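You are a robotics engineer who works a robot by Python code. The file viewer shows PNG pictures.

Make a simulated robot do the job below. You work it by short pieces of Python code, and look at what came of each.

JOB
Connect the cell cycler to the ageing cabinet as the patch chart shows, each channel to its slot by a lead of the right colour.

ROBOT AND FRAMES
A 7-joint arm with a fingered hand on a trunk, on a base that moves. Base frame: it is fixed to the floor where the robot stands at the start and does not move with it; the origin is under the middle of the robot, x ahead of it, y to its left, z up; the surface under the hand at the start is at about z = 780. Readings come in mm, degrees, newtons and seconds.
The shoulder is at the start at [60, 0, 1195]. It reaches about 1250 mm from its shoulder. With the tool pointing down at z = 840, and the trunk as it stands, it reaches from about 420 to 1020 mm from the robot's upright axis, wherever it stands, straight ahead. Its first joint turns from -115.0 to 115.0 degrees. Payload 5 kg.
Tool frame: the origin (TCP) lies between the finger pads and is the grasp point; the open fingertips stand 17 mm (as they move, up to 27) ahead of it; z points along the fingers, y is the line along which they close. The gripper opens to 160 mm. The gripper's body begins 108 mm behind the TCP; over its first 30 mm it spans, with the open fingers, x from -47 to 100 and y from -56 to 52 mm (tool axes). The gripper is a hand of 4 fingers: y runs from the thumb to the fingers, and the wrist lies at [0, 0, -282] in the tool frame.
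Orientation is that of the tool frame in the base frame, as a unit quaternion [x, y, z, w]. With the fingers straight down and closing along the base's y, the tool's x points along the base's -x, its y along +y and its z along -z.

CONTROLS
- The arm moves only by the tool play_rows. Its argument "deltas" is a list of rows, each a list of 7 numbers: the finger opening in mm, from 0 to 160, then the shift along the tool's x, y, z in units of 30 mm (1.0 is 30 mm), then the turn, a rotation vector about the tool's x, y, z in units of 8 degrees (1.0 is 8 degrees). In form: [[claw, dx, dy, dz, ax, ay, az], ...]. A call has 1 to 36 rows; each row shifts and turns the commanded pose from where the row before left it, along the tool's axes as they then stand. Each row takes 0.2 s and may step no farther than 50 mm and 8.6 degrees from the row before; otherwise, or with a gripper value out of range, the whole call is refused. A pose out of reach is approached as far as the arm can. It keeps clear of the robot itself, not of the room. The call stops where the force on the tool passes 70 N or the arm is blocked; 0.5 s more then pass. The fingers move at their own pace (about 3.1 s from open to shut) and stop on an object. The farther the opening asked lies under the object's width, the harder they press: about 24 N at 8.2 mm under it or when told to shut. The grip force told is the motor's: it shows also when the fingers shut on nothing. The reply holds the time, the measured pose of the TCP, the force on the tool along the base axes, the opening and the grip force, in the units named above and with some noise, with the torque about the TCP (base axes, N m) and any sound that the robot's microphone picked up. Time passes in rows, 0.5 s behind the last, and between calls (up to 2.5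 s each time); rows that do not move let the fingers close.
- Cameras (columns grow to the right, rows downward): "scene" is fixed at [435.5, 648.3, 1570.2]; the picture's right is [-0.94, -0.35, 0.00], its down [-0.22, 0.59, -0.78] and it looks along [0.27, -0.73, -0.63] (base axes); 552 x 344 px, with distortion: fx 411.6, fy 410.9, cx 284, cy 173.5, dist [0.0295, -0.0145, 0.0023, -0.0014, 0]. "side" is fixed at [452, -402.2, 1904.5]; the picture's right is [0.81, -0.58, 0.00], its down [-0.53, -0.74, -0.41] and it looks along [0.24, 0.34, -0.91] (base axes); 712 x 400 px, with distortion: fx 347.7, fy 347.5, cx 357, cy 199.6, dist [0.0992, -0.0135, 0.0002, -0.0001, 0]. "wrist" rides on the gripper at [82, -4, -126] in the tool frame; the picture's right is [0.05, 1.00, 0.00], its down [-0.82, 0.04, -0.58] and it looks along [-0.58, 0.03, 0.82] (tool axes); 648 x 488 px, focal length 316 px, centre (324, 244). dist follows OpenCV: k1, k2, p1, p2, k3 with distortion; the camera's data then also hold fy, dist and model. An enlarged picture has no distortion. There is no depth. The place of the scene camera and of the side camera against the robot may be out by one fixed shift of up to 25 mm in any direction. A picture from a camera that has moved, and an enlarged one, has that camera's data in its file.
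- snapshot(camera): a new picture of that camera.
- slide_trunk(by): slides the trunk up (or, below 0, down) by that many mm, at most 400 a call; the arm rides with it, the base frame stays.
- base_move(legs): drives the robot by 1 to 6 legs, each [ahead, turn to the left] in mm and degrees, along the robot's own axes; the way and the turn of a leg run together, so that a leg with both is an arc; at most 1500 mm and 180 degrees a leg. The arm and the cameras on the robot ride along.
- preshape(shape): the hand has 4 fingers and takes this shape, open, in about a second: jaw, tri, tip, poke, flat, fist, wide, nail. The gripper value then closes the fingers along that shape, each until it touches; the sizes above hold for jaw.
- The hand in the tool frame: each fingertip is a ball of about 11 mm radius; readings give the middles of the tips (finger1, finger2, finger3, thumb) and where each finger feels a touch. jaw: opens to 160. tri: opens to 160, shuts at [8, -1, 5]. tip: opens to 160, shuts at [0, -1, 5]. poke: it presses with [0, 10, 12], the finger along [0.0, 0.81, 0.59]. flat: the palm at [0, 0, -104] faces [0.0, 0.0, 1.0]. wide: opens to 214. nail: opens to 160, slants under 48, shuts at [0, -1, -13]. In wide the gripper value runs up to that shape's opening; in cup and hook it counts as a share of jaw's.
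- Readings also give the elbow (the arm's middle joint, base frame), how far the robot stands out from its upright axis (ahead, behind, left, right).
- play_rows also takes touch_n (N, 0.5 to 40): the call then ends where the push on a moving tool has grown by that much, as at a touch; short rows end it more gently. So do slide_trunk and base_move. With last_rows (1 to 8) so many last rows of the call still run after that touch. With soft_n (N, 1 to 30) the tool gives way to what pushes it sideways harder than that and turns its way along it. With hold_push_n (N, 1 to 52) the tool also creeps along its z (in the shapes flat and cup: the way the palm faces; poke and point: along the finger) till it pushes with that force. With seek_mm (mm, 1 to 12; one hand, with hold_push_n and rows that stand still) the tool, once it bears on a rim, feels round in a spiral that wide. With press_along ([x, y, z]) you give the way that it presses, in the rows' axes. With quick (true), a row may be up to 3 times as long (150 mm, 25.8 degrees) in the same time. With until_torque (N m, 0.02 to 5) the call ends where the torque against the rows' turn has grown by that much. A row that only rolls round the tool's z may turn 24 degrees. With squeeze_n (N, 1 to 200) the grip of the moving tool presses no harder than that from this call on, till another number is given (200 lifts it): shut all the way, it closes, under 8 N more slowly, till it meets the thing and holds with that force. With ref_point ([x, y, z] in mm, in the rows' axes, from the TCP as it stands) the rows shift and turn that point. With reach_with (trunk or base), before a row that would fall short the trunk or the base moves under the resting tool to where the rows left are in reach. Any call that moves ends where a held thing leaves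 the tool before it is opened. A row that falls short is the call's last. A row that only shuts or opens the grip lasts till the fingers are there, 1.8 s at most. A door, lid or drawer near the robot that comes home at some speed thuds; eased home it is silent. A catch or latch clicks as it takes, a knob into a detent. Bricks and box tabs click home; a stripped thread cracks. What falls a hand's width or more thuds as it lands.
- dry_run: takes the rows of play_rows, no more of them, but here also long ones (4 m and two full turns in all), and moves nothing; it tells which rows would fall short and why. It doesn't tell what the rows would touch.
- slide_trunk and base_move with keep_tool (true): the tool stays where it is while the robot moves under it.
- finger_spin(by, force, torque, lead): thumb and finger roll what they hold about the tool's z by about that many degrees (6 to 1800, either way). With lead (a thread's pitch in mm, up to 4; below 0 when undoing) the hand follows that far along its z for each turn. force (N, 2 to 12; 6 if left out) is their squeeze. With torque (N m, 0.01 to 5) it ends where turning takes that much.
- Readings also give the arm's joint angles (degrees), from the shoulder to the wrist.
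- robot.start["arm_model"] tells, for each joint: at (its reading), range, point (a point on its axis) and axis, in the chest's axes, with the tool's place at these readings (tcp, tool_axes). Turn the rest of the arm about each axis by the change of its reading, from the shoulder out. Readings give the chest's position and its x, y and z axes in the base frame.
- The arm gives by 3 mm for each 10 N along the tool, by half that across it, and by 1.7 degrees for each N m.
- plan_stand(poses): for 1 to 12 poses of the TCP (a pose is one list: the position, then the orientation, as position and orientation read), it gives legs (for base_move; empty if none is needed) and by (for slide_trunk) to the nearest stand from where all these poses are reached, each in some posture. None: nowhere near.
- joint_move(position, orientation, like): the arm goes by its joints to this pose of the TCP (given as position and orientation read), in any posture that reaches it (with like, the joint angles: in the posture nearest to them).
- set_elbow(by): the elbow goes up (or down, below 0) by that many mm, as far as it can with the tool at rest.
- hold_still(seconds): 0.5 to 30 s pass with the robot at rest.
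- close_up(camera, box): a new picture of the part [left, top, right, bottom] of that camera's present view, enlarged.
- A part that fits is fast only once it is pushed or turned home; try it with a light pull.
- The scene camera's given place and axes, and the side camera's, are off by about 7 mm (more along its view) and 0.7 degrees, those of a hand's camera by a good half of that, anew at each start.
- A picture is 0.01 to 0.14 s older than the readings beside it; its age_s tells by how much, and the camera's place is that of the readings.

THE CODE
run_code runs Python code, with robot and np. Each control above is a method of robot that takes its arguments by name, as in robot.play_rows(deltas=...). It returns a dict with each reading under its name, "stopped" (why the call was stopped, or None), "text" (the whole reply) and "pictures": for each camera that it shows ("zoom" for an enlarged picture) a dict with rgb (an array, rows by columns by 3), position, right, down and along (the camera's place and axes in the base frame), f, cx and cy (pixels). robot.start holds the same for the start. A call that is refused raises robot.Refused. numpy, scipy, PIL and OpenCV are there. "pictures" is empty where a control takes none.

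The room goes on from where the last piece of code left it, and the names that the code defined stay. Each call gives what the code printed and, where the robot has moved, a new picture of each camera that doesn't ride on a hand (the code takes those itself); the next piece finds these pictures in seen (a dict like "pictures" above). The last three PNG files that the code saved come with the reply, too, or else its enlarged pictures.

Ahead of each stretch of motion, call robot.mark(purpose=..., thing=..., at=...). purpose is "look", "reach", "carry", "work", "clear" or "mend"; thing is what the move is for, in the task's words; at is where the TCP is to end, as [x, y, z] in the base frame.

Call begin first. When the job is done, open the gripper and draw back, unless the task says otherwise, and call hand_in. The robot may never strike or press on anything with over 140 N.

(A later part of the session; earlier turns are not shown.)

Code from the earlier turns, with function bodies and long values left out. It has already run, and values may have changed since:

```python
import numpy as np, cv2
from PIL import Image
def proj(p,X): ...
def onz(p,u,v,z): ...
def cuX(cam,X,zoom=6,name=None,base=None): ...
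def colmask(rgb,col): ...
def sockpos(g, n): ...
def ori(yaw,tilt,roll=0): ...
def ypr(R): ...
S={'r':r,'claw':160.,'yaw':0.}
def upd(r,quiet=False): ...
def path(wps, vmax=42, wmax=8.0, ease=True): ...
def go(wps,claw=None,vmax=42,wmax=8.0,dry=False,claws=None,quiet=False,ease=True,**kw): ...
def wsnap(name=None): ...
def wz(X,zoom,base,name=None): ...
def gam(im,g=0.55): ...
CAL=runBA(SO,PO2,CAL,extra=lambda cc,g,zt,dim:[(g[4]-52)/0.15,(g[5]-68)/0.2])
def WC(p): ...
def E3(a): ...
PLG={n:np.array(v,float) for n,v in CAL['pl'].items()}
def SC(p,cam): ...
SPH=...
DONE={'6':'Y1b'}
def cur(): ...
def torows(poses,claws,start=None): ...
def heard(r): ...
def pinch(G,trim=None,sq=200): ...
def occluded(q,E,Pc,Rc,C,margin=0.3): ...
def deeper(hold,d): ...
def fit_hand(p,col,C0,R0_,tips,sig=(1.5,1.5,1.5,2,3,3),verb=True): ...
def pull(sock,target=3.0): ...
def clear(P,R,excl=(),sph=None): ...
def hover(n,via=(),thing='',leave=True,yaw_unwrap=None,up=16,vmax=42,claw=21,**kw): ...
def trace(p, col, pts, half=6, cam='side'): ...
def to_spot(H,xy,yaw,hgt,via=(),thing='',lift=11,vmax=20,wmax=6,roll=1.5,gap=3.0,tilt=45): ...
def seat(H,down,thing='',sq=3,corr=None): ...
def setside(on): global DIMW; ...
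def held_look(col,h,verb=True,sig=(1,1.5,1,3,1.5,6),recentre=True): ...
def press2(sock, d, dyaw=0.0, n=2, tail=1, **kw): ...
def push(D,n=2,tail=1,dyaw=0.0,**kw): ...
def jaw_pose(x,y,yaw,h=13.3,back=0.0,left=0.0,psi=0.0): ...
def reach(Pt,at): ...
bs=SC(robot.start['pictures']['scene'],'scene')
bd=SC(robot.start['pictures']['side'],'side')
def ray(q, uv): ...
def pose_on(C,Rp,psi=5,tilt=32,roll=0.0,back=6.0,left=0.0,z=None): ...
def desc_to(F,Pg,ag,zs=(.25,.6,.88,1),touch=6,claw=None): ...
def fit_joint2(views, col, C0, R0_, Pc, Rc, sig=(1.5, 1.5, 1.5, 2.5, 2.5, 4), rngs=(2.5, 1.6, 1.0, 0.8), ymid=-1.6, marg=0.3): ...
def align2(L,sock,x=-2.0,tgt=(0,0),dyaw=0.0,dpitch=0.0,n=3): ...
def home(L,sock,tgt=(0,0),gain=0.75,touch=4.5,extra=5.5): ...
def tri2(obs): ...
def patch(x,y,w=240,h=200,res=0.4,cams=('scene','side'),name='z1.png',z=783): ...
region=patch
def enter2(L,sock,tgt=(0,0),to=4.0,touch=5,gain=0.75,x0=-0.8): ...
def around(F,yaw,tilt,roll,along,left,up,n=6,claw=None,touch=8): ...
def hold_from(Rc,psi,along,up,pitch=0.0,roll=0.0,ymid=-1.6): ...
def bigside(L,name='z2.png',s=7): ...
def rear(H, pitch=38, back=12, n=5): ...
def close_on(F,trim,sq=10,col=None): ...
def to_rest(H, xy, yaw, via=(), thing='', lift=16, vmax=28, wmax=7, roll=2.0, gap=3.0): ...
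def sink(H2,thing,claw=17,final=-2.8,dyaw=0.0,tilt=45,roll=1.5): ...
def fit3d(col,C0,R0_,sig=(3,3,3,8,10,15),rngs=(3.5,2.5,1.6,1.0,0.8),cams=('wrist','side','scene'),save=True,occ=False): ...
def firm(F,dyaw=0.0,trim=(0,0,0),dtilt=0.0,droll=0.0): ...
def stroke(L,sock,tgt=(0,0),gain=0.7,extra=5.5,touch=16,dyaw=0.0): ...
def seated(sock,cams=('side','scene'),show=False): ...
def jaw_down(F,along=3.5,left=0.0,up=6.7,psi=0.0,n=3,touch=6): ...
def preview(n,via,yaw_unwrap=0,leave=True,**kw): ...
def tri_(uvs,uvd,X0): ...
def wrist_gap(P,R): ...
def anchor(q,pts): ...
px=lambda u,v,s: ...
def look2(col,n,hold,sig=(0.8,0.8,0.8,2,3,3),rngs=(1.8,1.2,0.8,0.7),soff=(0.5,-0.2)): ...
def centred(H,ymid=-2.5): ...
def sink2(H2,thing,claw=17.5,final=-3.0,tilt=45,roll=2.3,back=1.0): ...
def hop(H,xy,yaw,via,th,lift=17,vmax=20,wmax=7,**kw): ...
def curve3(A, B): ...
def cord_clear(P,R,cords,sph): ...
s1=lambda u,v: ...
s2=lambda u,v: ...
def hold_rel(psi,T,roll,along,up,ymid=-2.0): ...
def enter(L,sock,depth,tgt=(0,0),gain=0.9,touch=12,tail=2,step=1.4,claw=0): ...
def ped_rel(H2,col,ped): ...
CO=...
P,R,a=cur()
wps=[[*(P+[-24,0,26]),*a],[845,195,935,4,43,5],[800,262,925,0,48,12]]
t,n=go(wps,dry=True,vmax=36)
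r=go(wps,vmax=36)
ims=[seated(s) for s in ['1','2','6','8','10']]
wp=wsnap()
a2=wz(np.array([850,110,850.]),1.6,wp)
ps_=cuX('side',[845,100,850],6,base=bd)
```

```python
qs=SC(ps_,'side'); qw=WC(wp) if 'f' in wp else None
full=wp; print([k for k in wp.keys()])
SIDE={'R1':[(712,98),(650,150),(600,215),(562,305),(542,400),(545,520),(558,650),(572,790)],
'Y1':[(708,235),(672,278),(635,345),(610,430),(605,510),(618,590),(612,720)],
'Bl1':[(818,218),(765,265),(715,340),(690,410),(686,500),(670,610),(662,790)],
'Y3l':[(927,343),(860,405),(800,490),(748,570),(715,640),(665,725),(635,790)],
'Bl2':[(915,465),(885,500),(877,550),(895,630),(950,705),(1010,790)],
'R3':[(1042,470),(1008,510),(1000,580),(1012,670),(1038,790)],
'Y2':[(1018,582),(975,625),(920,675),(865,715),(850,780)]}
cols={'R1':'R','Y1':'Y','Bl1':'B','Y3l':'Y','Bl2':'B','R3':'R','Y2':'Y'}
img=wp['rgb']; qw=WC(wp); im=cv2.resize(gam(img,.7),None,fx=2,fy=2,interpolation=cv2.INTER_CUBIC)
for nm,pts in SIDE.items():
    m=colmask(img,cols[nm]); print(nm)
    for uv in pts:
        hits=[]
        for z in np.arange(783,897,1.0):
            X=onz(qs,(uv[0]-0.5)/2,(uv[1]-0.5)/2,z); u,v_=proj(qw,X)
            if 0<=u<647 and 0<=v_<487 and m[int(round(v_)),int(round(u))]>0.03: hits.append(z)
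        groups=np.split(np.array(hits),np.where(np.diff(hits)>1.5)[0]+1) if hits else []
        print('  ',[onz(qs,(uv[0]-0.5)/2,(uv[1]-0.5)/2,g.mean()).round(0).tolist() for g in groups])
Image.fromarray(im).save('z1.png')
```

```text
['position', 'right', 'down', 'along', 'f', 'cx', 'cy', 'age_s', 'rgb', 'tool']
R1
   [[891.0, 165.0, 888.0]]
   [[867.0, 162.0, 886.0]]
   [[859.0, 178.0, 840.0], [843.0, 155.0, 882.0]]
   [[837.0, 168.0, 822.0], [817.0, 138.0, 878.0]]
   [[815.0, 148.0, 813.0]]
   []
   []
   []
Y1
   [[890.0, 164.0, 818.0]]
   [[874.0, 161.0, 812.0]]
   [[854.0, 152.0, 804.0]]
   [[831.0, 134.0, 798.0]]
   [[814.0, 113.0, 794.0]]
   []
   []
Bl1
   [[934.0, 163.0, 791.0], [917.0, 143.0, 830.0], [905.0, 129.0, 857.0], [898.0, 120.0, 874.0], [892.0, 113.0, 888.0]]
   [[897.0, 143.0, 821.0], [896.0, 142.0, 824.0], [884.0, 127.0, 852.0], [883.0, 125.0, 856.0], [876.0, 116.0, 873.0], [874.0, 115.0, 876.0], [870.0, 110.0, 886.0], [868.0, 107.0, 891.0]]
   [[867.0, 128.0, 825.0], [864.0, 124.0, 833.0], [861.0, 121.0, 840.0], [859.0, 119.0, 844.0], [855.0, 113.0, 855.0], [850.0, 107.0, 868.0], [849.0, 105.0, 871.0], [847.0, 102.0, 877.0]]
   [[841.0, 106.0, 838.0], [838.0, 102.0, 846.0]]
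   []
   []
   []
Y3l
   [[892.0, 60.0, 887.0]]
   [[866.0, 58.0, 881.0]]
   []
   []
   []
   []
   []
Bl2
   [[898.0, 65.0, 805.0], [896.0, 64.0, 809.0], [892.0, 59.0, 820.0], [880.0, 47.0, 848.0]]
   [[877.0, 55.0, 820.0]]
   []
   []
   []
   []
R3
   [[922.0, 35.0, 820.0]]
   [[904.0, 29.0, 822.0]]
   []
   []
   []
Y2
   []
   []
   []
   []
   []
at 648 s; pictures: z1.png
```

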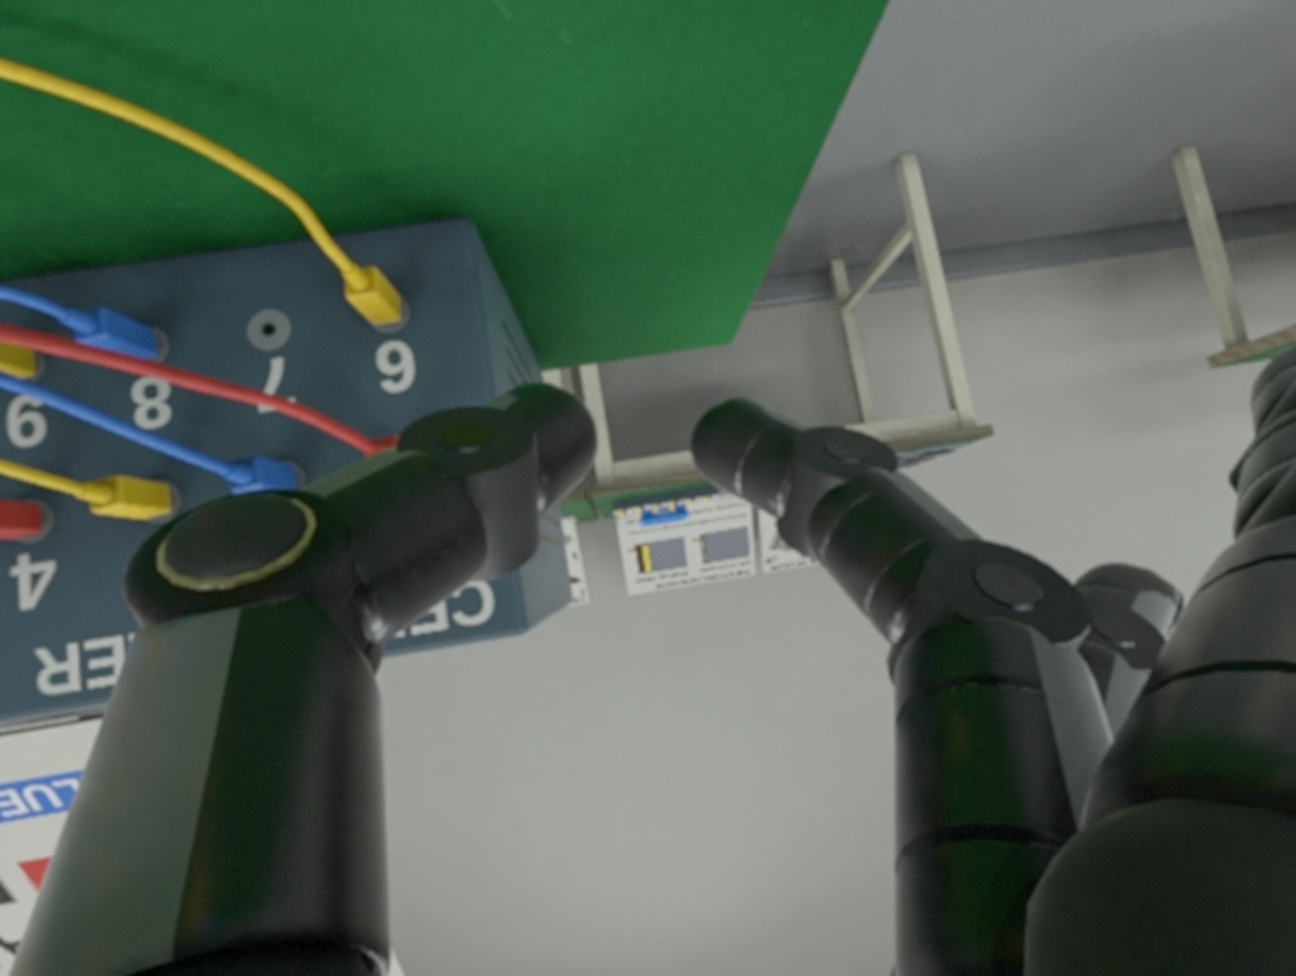

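```python
print(sockpos(CAL['g'],'6'),sockpos(CAL['g'],'8'))
C2={'R1':np.array([(891,165,890),(867,162,886),(843,155,880),(820,140,870),(797,118,855),(778,85,835),(758,45,812),(735,0,790)],float),
'Bl1':np.array([(892,113,890),(870,110,885),(847,102,876),(828,88,865),(808,65,850),(785,35,832),(745,5,810)],float),
'Y1':np.array([(890,164,819),(874,161,812),(854,152,804),(831,134,798),(814,113,794),(795,75,786),(745,5,784)],float),'Y3l':CO['Y3l']}
palm=[[x,y,z,22] for x in (-25,25) for y in (-34,0,30) for z in (-126,-160)]+[[0,-50,-90,24],[0,-32,-9,14],[0,-55,-40,17],[0,50,-33,15],[0,55,-80,18],[30,70,-95,18],[-30,70,-95,18],[62,-4,-120,12]]
SPF=np.vstack([SPH,np.array(palm,float)])
def plan6(T,roll,yaw=1.0):
    R=ori(yaw,T,roll); S0=sockpos(CAL['g'],'6'); pin=S0+[-14.6-5.5,-0.9,-1.2+0.8]; Pg=pin-R@[0,-1.2,5]; a=[yaw,T,roll]
    return [[835,262,868,*a],[*(Pg+[-44,62,15]),*a],[*(Pg+[-42,8,13]),*a],[*(Pg+[-22,0,6]),*a]],Pg,a
for T,roll in ((50,12),(55,12),(58,10),(58,15)):
    wps,Pg,ag=plan6(T,roll); pth=path(wps+[[*Pg,*ag]],16,6); cl=[cord_clear(p_,R_,C2,SPF) for p_,R_ in pth]
    print(T,roll,Pg,[min((c[i] for c in cl),key=lambda x:x[1]) for i in range(4)],min(clear(p_,R_,['6'],SPF)[0] for p_,R_ in pth),'mat',min(float(((p_+SPF[:,:3]@R_.T)[:,2]-SPF[:,3]).min()) for p_,R_ in pth)-781)
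    print(go(wps+[[*Pg,*ag]],dry=True,vmax=24,wmax=6)[0][:200])
```

```text
[927.62 165.13 822.74] [928.33  61.19 822.74]
50 12 [903.68 164.67 825.73] [('R1', -15.4, 2), ('Bl1', -19.1, 27), ('Y1', 6.4, 0), ('Y3l', 26.7, 2)] (8.1, 'cycler', 0) mat 24.433976968594607
every row is in reach
fingertips at the last pose, as now bent (base frame): [[870.0, 291.0, 842.0], [907.0, 189.0, 829.0], [912.0, 278.0, 882.0], [907.0, 145.0, 821.0]]
55 12 [903.41 164.74 825.39] [('R1', -15.3, 2), ('Bl1', -14.2, 27), ('Y1', 6.4, 0), ('Y3l', 30.1, 2)] (8.1, 'cycler', 0) mat 23.901558073436945
every row is in reach
fingertips at the last pose, as now bent (base frame): [[871.0, 291.0, 839.0], [907.0, 189.0, 829.0], [910.0, 278.0, 883.0], [907.0, 145.0, 821.0]]
58 10 [903.26 164.88 825.16] [('R1', -16.0, 2), ('Bl1', -10.5, 27), ('Y1', 6.6, 0), ('Y3l', 31.5, 2)] (8.2, 'cycler', 0) mat 16.13983905657824
every row is in reach
fingertips at the last pose, as now bent (base frame): [[871.0, 292.0, 833.0], [907.0, 189.0, 829.0], [908.0, 279.0, 879.0], [906.0, 145.0, 822.0]]
58 15 [903.27 164.63 825.21] [('R1', -10.7, 2), ('Bl1', -10.9, 27), ('Y1', 6.0, 0), ('Y3l', 33.2, 27)] (8.2, 'cycler', 0) mat 15.99169821556427
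every row is in reach
fingertips at the last pose, as now bent (base frame): [[871.0, 291.0, 843.0], [907.0, 189.0, 830.0], [908.0, 274.0, 889.0], [906.0, 146.0, 820.0]]
at 648 s; pictures: scene, side
```

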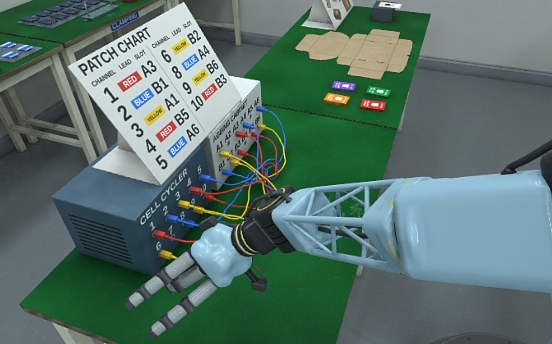

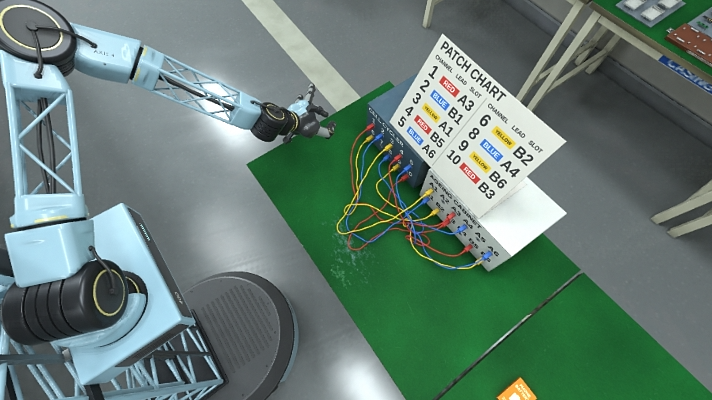

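```python
def plan6(T,roll,yaw,xb):
    R=ori(yaw,T,roll); S0=sockpos(CAL['g'],'6'); pin=S0+[-14.6-5.0,-0.9,-1.2+0.8]; Pg=pin-R@[0,-1.2,5]; a=[yaw,T,roll]
    zc={-24:817,-34:813,-46:808}[xb]+13+4+23*np.sin(np.radians(roll))+2-Pg[2]
    return [[845,268,866,*a],[*(Pg+[xb-3,62,zc+2]),*a],[*(Pg+[xb,8,zc]),*a],[*(Pg+[xb*0.55,0,zc*0.4]),*a]],Pg,a
res=[]
for T in (52,58,63):
  for roll in (10,17,24):
    for yaw in (-7,-2):
      for xb in (-24,-34):
        wps,Pg,ag=plan6(T,roll,yaw,xb); pth=path(wps+[[*Pg,*ag]],12,6)[4:]; cl=[cord_clear(p_,R_,C2,SPF) for p_,R_ in pth]
        m=[min((c[i] for c in cl),key=lambda x:x[1]) for i in range(3)]
        res.append((min(m[0][1],m[1][1]),T,roll,yaw,xb,m,min(clear(p_,R_,['6'],SPF)[0] for p_,R_ in pth),round(min(float(((p_+SPF[:,:3]@R_.T)[:,2]-SPF[:,3]).min()) for p_,R_ in pth)-781,1)))
for x in sorted(res,reverse=True)[:14]: print(x)
```

```text
(-9.7, 52, 24, -7, -24, [('R1', -9.7, 27), ('Bl1', -6.7, 27), ('Y1', 3.2, 0)], (5.9, 'cycler', 3), 20.0)
(-10.0, 52, 24, -7, -34, [('R1', -10.0, 27), ('Bl1', -6.7, 27), ('Y1', 3.4, 0)], (5.9, 'cycler', 3), 20.0)
(-10.2, 52, 17, -7, -24, [('R1', -10.2, 2), ('Bl1', -6.4, 27), ('Y1', 3.3, 0)], (5.8, 'cycler', 3), 22.6)
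(-10.3, 58, 10, -2, -24, [('R1', -10.3, 2), ('Bl1', -8.1, 2), ('Y1', 2.9, 0)], (7.6, 'cycler', 3), 16.1)
(-10.7, 58, 17, -2, -34, [('R1', -10.7, 27), ('Bl1', -6.6, 27), ('Y1', 3.1, 0)], (7.6, 'cycler', 3), 15.9)
(-11.3, 52, 17, -7, -34, [('R1', -11.3, 2), ('Bl1', -6.4, 27), ('Y1', 3.4, 0)], (5.8, 'cycler', 3), 22.6)
(-11.5, 58, 17, -2, -24, [('R1', -11.5, 27), ('Bl1', -6.6, 27), ('Y1', 2.8, 0)], (7.6, 'cycler', 3), 15.9)
(-11.8, 58, 10, -2, -34, [('R1', -11.8, 2), ('Bl1', -5.8, 27), ('Y1', 3.0, 0)], (7.6, 'cycler', 3), 16.1)
(-12.3, 52, 10, -2, -24, [('R1', -12.3, 2), ('Bl1', -12.3, 2), ('Y1', 2.6, 0)], (7.6, 'cycler', 3), 25.2)
(-13.0, 52, 24, -2, -34, [('R1', -10.6, 27), ('Bl1', -13.0, 27), ('Y1', 2.8, 0)], (7.7, 'cycler', 3), 20.0)
(-13.5, 58, 17, -7, -24, [('R1', -13.5, 27), ('Bl1', -0.7, 2), ('Y1', 3.6, 0)], (5.7, 'cycler', 3), 15.9)
(-13.5, 52, 24, -2, -24, [('R1', -12.3, 27), ('Bl1', -13.5, 27), ('Y1', 2.5, 0)], (7.7, 'cycler', 3), 20.0)
(-13.6, 63, 10, -2, -24, [('R1', -13.6, 27), ('Bl1', -4.1, 2), ('Y1', 3.1, 0)], (7.5, 'cycler', 3), 3.0)
(-13.8, 58, 24, -2, -34, [('R1', -13.8, 27), ('Bl1', -4.3, 27), ('Y1', 3.1, 0)], (7.6, 'cycler', 3), 15.8)
at 648 s; pictures: none, as the robot has not moved
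```

```python
wps,Pg,ag=plan6(57,13,-2,-34); print(np.round(wps,1),Pg)
t,n=go(wps,dry=True,vmax=24,wmax=6); print(t[:40],n)
robot.mark(purpose='reach',thing='yellow plug in channel 6, to press it fully home',at=[float(x) for x in Pg])
r=go(wps,vmax=24,wmax=6); print(r['fingertips'],r.get('touch'))
S0=sockpos(CAL['g'],'6'); Rp6=E3([2.5,-3.2,6]); C6=S0+[-1.45,0,-0.45]-Rp6[:,0]*13.15
F=fit3d('Y',C6,Rp6,sig=(1.5,2,2,2,2,3),occ=False,cams=('wrist',))
pin=F['Pc']+F['Rc']@[0,-1.2,5]; print(F['Rp'].T@(pin-F['C']),ypr(F['Rp'].T@F['Rc']))
p=cuX('side',[835,120,850],6,base=bd); Image.fromarray(cv2.resize(p['rgb'],None,fx=1.5,fy=1.5,interpolation=cv2.INTER_CUBIC)).save('z2.png')
```

```text
[[845.  268.  866.   -2.   57.   13. ]
 [866.8 226.9 839.2  -2.   57.   13. ]
 [869.8 172.9 837.2  -2.   57.   13. ]
 [885.1 164.9 830.   -2.   57.   13. ]] [903.84 164.93 825.26]
every row is in reach
fingertips at the  11
t 650.8 P [886.  168.3 832.1] ypr [-1.72 57.06 12.96] F [-1.1, 0.0, 1.0] M [0.02, 0.03, -0.02] w 21.1 g 0.1 stop None
[[30.1, 124.3, -14.9], [-0.6, 20.9, 6.1], [-30.0, 119.2, -9.6], [0.2, -22.9, 4.1]] None
C [913.04 163.79 819.96] ypr [ 1.96 -5.37  2.61] edges [38] fit [-0.13 -0.93 -1.5  -0.31 -2.21 -3.43]
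[-23.18   5.05  10.05] [-4.78 51.89 10.03]
at 651 s; pictures: scene, side, z1.png, z2.png
```

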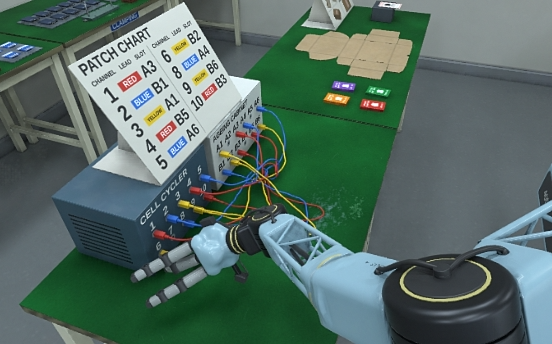

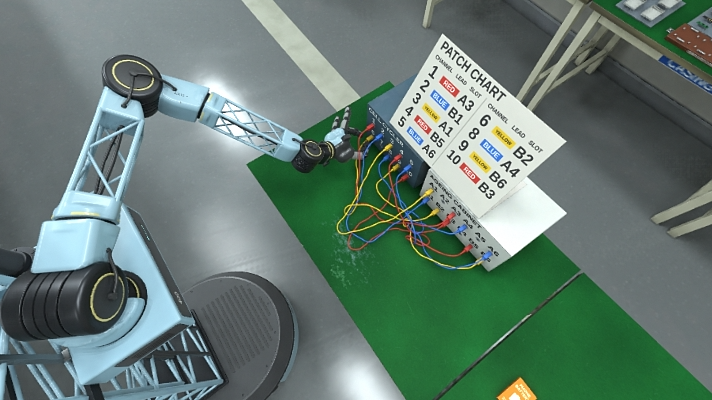

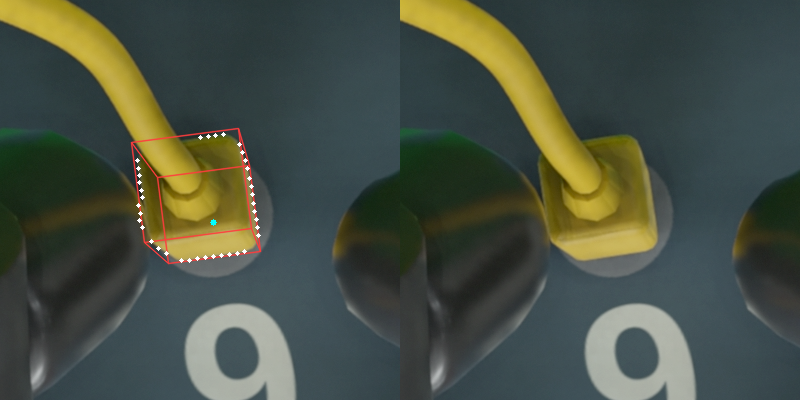

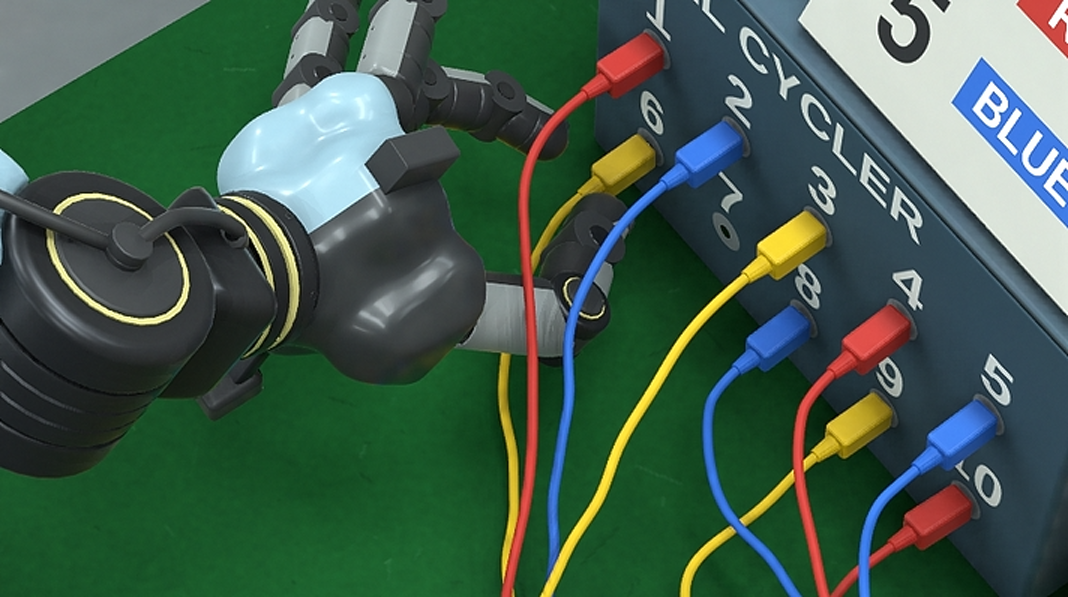

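```python
Pc,Rc=F['Pc'],F['Rc']; p0=Pc+Rc@[0,-1.2,5]; tg=F['C']+F['Rp']@[-6.0,0.0,0.8]; D=tg-p0; print(D); a0=ypr(Rc); an=np.array([0.5,57,10.5]); ps=[]
for kx,ky,kz in ((0.12,0.8,0.35),(0.45,1,0.8),(0.8,1,1),(1,1,1)):
    R=ori(*(a0+(an-a0)*ky)); ps.append((p0+D*[kx,ky,kz]-R@[0,-1.2,5],R))
r=upd(robot.play_rows(deltas=torows(ps,[S['claw']]*4,(Pc,Rc)),touch_n=4)); print(r['fingertips'],r.get('touch'))
F=fit3d('Y',F['C'],F['Rp'],sig=(1.2,2,2,2,2,3),occ=False,cams=('wrist',))
pin=F['Pc']+F['Rc']@[0,-1.2,5]; print(F['Rp'].T@(pin-F['C']),ypr(F['Rp'].T@F['Rc']))
p=cuX('side',[860,130,850],6,base=bd); Image.fromarray(cv2.resize(p['rgb'],None,fx=1.5,fy=1.5,interpolation=cv2.INTER_CUBIC)).save('z2.png')
```

```text
[18.13 -4.01 -7.82]
t 652.2 P [903.3 164.  825.4] ypr [ 0.15 56.9  10.89] F [-0.3, -0.3, 0.3] M [-0.01, -0.01, 0.01] w 21.1 g 0.1 stop None
[[30.1, 124.3, -14.9], [-0.6, 20.9, 6.1], [-30.0, 119.2, -9.6], [0.2, -22.9, 4.1]] None
C [913.16 165.37 820.28] ypr [ 1.76 -5.11  1.63] edges [37] fit [ 0.2   1.59  0.23 -0.22  0.25 -1.  ]
[-5.25 -1.26  2.04] [-2.44 51.92  9.04]
at 652 s; pictures: scene, side, z1.png, z2.png
```

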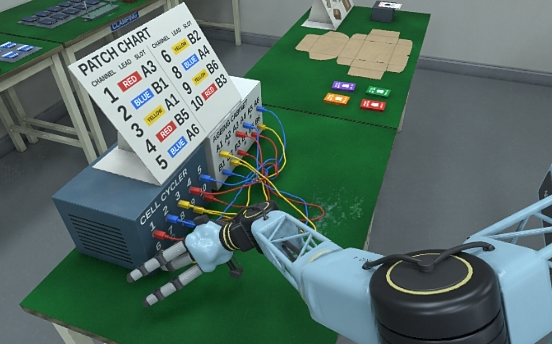

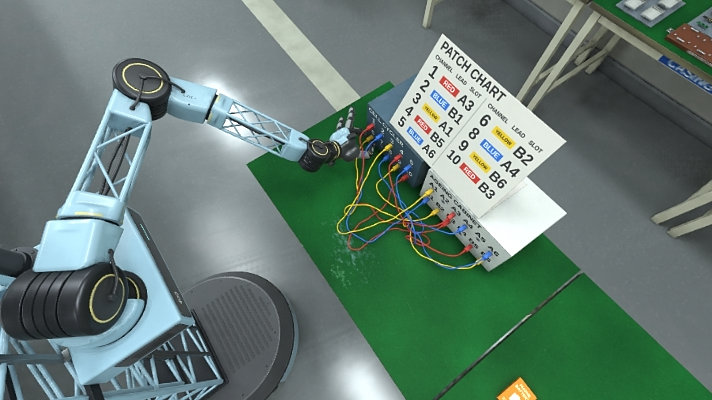

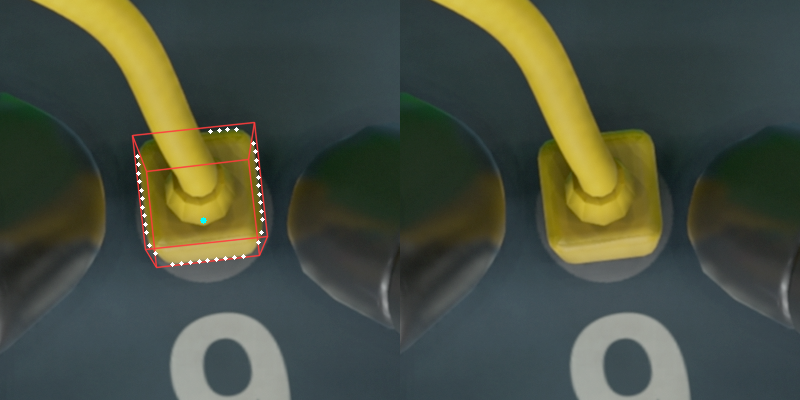

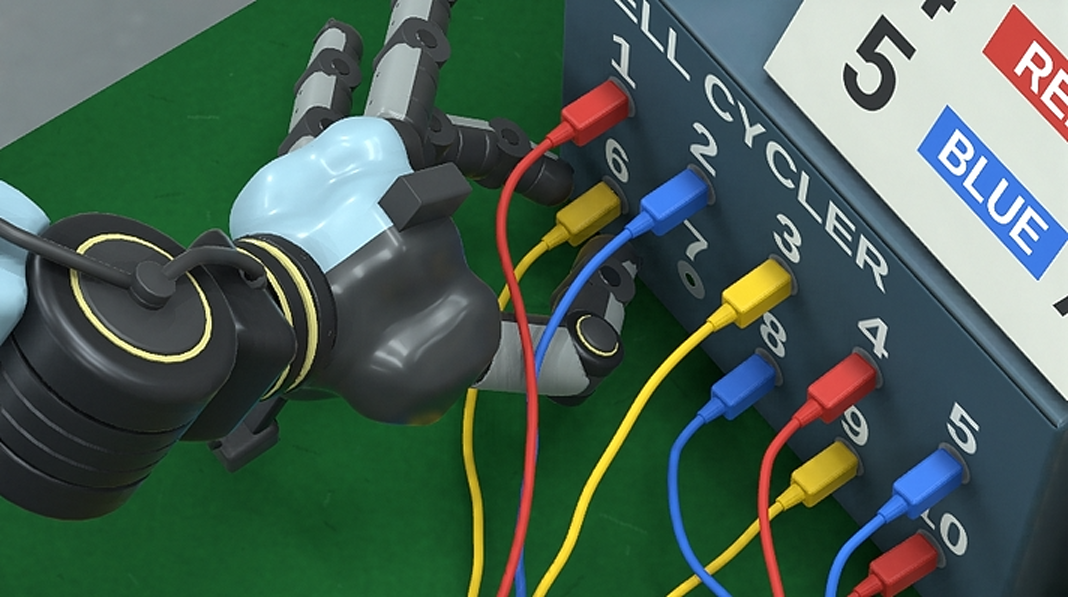

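```python
robot.mark(purpose='work',thing='yellow plug in channel 6, pressed fully home',at=[905.0,166.0,825.5])
Pc,Rc=F['Pc'],F['Rc']; D=np.array([-0.6,1.7,0.0])
r=upd(robot.play_rows(deltas=torows([(Pc+D,Rc),(Pc+D,Rc)],[S['claw'],0],(Pc,Rc)),squeeze_n=200)); S['claw']=0; print(r['fingertips'],r.get('touch'),heard(r))
r=push([6.5,0.3,0.9],n=5,tail=2,touch_n=15)
im=seated('6',cams=('side',)); Image.fromarray(cv2.resize(im,None,fx=2,fy=2,interpolation=cv2.INTER_CUBIC)).save('z1.png')
```

```text
t 653.7 P [901.9 164.  825.5] ypr [ 0.15 56.9  10.89] F [1.2, 1.1, -0.4] M [0.02, -0.02, 0.06] w 7.5 g 23.7 stop None
[[30.0, 114.1, -5.7], [-0.6, 13.8, 5.5], [-30.3, 111.1, -2.7], [-0.1, -16.5, 3.4]] [None, [-1.5, 6.4, 6.1], None, [1.3, -6.2, 3.9]] []
t 655.2 P [904.1 165.6 825.6] ypr [ 0.1  56.9  10.79] F [-11.1, -1.2, 0.1] M [0.01, 0.02, -0.03] w 7.9 g 24.0 stop None
[] [-11.06, -1.23, 0.27] [None, [-0.7, 6.6, 5.6], None, [1.3, -6.0, 4.4]]
6 face-socket [-0.72  0.36  0.22] ypr [ 1.89 -1.13  8.47] edges [41]
at 655 s; pictures: scene, side, z1.png
```

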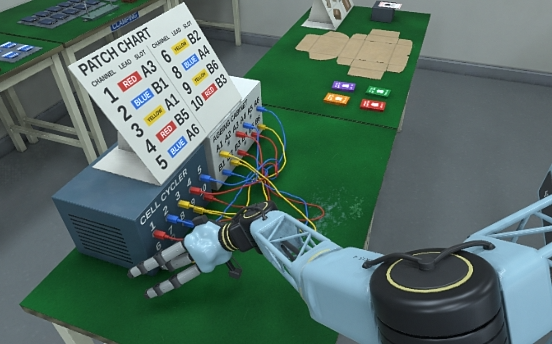

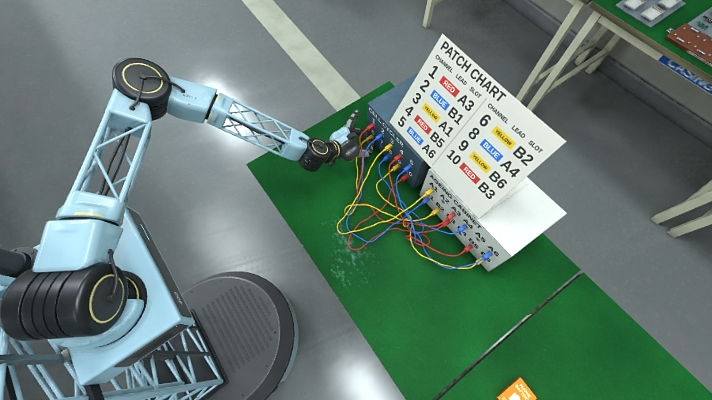

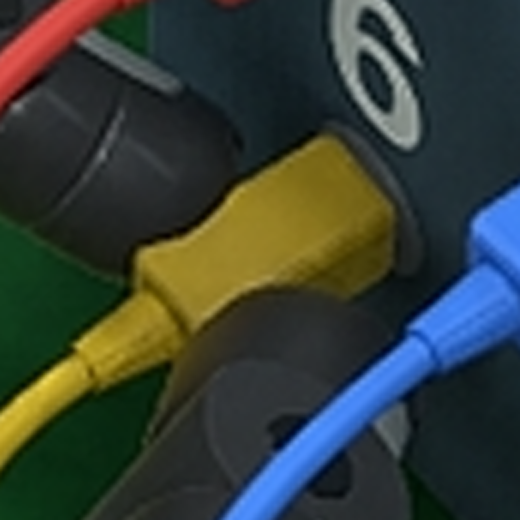

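```python
r=push([2.6,0.3,0.0],n=2,tail=2,touch_n=8)
im=seated('6',cams=('side',)); im1=seated('1',cams=('side',)); Image.fromarray(cv2.resize(np.hstack([im,im1]),None,fx=2,fy=2,interpolation=cv2.INTER_CUBIC)).save('z1.png')
```

```text
t 656.2 P [904.3 165.7 826.8] ypr [ 0.34 56.77 10.77] F [-15.1, -1.5, -1.0] M [0.01, 0.06, 0.02] w 8.0 g 24.6 stop None
[] [-14.85, -0.73, -0.62] [None, [-1.2, 7.0, 5.7], None, [0.8, -5.3, 3.4]]
6 face-socket [-0.14  0.61  0.1 ] ypr [ 3.17 -0.54  8.33] edges [39]
1 face-socket [-0.17  0.48 -0.71] ypr [ 2.64  2.72 -0.75] edges [58]
at 656 s; pictures: scene, side, z1.png
```

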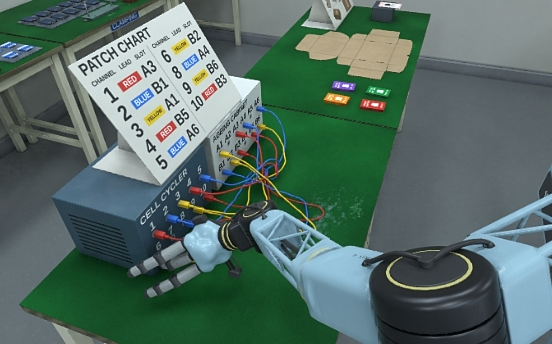

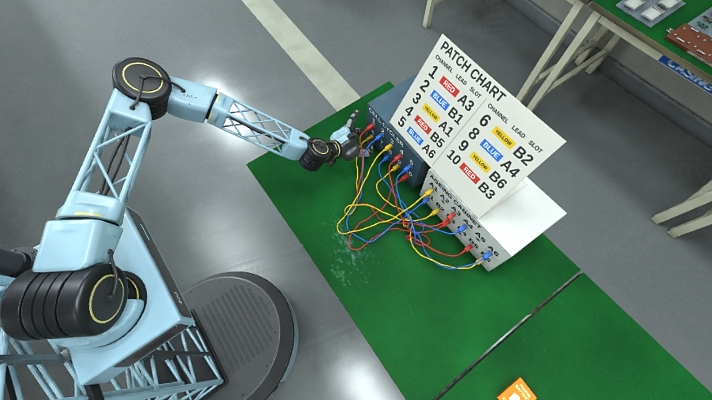

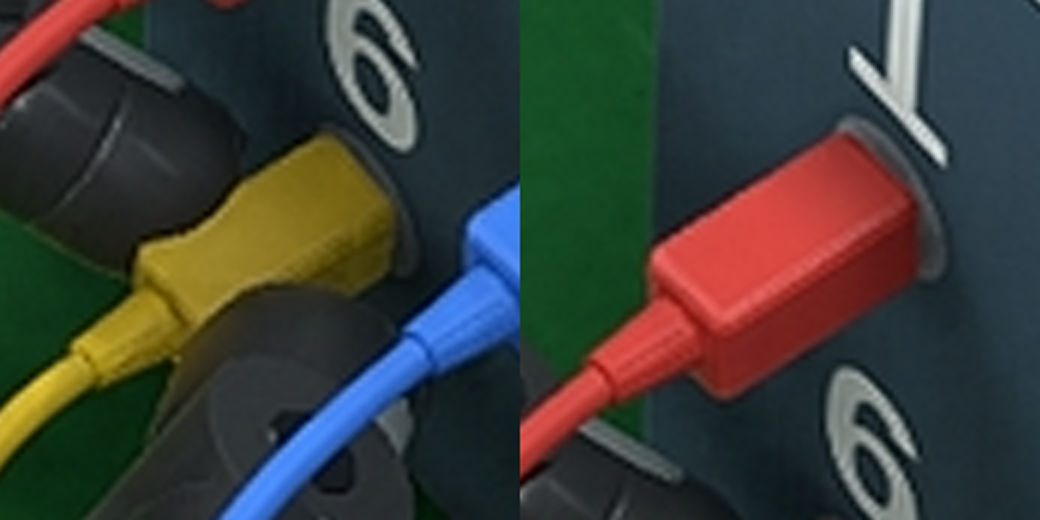

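```python
f=pull('6',3.5); print('pull',f)
im=seated('6',cams=('side',)); Image.fromarray(cv2.resize(im,None,fx=2,fy=2,interpolation=cv2.INTER_CUBIC)).save('z1.png')
```

```text
t 657.3 P [903.7 165.8 825.1] ypr [ 0.21 56.91 10.99] F [5.7, -1.9, -0.4] M [0.0, 0.01, -0.04] w 7.8 g 24.0 stop None
[] [5.23, -1.5, 0.05] [None, [-0.9, 7.3, 5.5], None, [0.8, -6.1, 3.9]]
pull 5.23
6 face-socket [-0.63  0.66  0.2 ] ypr [ 2.96 -0.83  8.81] edges [40]
at 657 s; pictures: scene, side, z1.png
```

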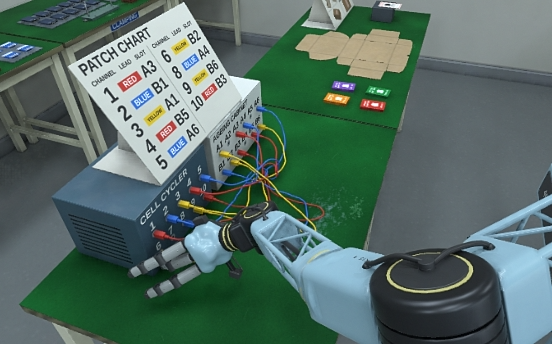

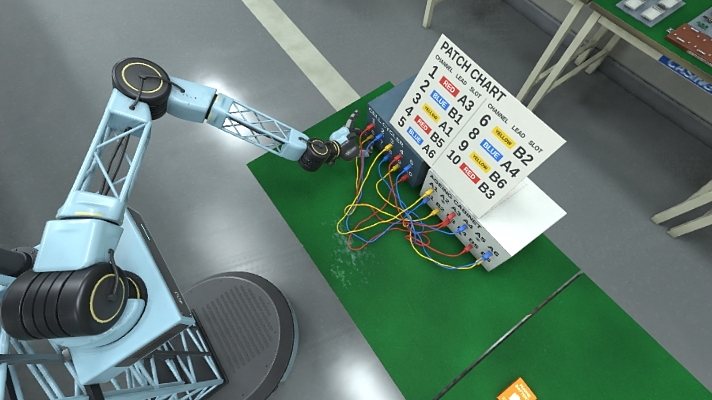

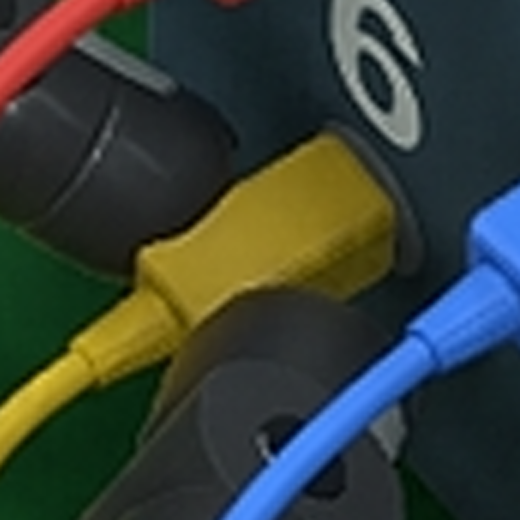

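```python
robot.mark(purpose='clear',thing='yellow plug in channel 6',at=[845.0,275.0,850.0])
r=upd(robot.play_rows(deltas=[[20.5,0,0,0,0,0,0]])); S['claw']=20.5; print(r['fingertips'],r.get('touch'))
a_=[0,57,13]
wps=[[885,165,830,*a_],[870,174,837,*a_],[866,228,838,*a_],[848,275,848,*a_]]
r=go(wps,vmax=12,wmax=6,touch_n=3); print(r['fingertips'],r.get('touch'))
ims=[seated(s) for s in ['1','2','6','8']]; Image.fromarray(np.hstack(ims)).save('z1.png')
p=cuX('side',[835,120,850],5,base=bd); Image.fromarray(cv2.resize(p['rgb'],None,fx=1.5,fy=1.5,interpolation=cv2.INTER_CUBIC)).save('z2.png')
```

```text
t 659.5 P [904.  165.9 824.7] ypr [ 0.21 56.91 10.99] F [-0.1, 0.5, -0.3] M [0.03, -0.01, 0.0] w 22.4 g 0.0 stop None
[[30.2, 125.0, -15.1], [-0.5, 21.1, 5.9], [-30.4, 121.3, -11.7], [0.2, -24.4, 3.4]] None
t 665.7 P [844.  275.3 846.8] ypr [ 0.11 56.96 12.48] F [0.3, 0.4, -0.8] M [-0.02, 0.02, -0.02] w 21.4 g 0.1 stop None
[[30.2, 125.0, -15.1], [-0.5, 21.1, 5.9], [-29.8, 122.2, -12.3], [0.0, -23.7, 3.7]] None
1 face-socket [-0.28  0.06 -0.1 ] ypr [ 1.47  0.53 -3.16] edges [58, 56]
2 face-socket [-0.77 -0.01  0.2 ] ypr [ 2.4  -0.22  0.96] edges [56, 56]
6 face-socket [-0.37  0.44 -0.04] ypr [-1.55 -1.42  7.49] edges [56, 57]
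8 face-socket [-1.32 -0.38 -0.  ] ypr [ 4.4 -0.   0.6] edges [56, 56]
at 666 s; pictures: scene, side, z1.png, z2.png
```

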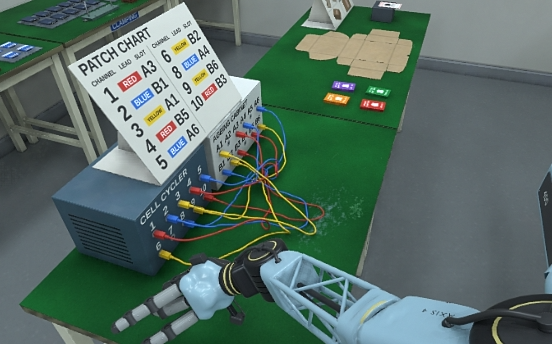

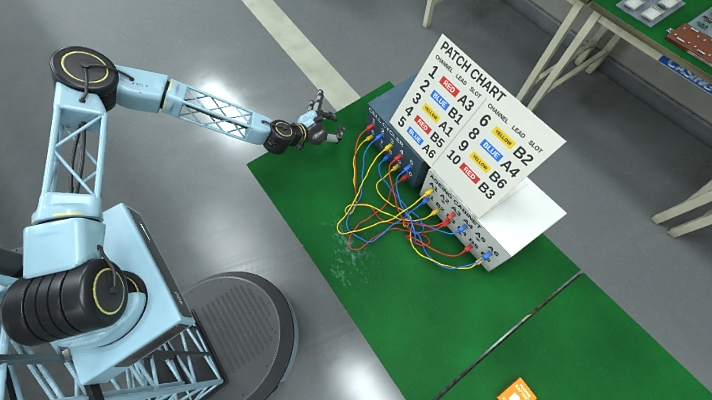

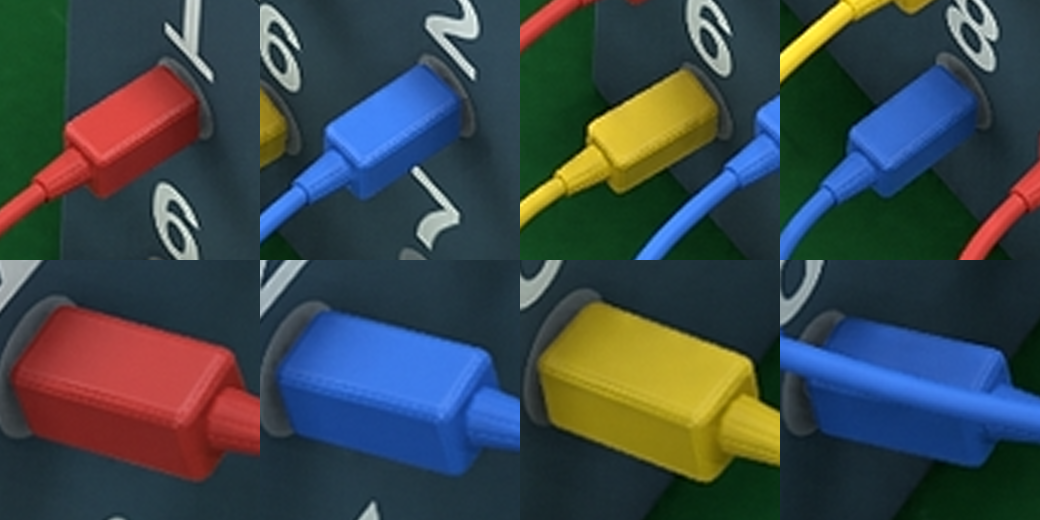

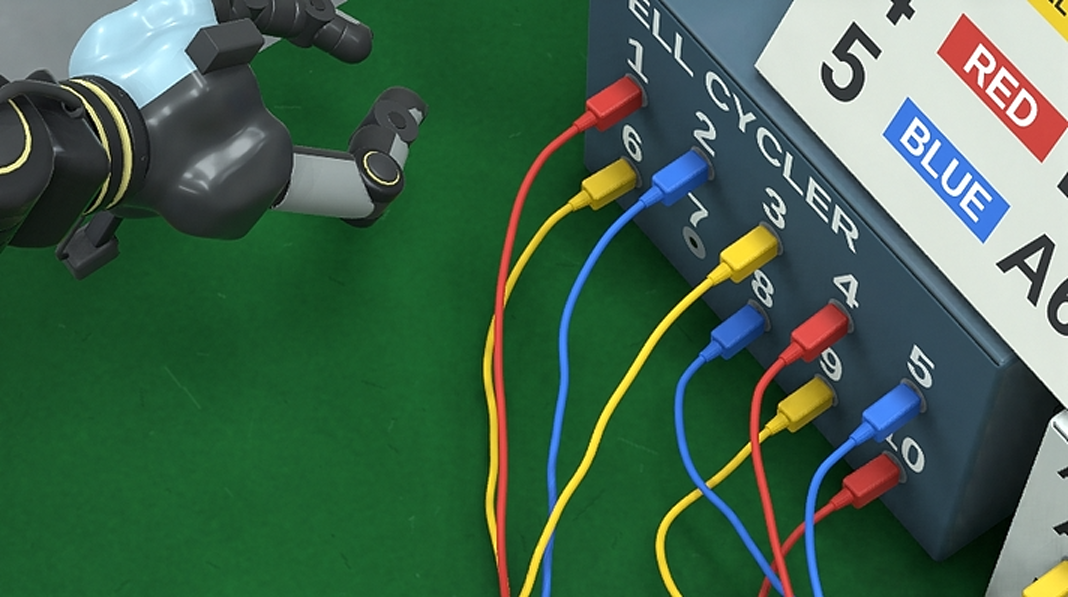

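```python
ims=[seated(s) for s in ['3','4','5','9','10','A1','A3','A4','A6','B1','B2','B3','B5','B6']]
Image.fromarray(np.hstack(ims[5:11])).save('z1.png')
p=cuX('scene',[930,-120,930],2.2,base=bs); Image.fromarray(cv2.resize(gam(p['rgb'],.85),None,fx=2.4,fy=2.4,interpolation=cv2.INTER_CUBIC)).save('z2.png')
p=cuX('side',[800,-130,830],2.9,base=bd); Image.fromarray(cv2.resize(p['rgb'],None,fx=2.2,fy=2.2,interpolation=cv2.INTER_CUBIC)).save('z3.png')
```

```text
3 face-socket [-0.47 -0.03 -0.09] ypr [ 2.66 -1.18  2.97] edges [55, 56]
4 face-socket [-0.5  -0.15  0.03] ypr [ 4.28 -1.5   0.85] edges [56, 56]
5 face-socket [-0.66 -0.18  0.02] ypr [ 3.12 -0.55 -0.09] edges [55, 56]
9 face-socket [-0.22  0.01  0.04] ypr [ 2.4  -0.52  3.98] edges [55, 54]
10 face-socket [-0.97  0.13  0.3 ] ypr [-1.28 -0.33 -4.73] edges [56, 39]
A1 face-socket [-0.27  0.06 -0.27] ypr [ 1.37 -2.24  1.72] edges [55, 56]
A3 face-socket [-0.55 -0.05 -0.12] ypr [ 1.84 -1.59  0.08] edges [52, 57]
A4 face-socket [-0.96  0.22 -0.01] ypr [-2.88 -1.4  -0.33] edges [53, 57]
A6 face-socket [-0.46  0.21 -0.02] ypr [ 0.8  -1.5  -2.64] edges [53, 58]
B1 face-socket [-0.66 -0.1   0.19] ypr [2.02 1.21 5.28] edges [54, 57]
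B2 face-socket [-0.72  0.26  0.17] ypr [-0.75  0.89  4.08] edges [54, 57]
B3 face-socket [-1.23  1.58  1.  ] ypr [ -1.74  -0.92 -20.45] edges [47, 56]
B5 face-socket [-0.46  0.25  0.22] ypr [ 0.99 -1.3   0.05] edges [53, 47]
B6 face-socket [-0.38  0.33  0.06] ypr [-0.84 -1.17 -0.13] edges [54, 56]
at 666 s; pictures: z1.png, z2.png, z3.png
```

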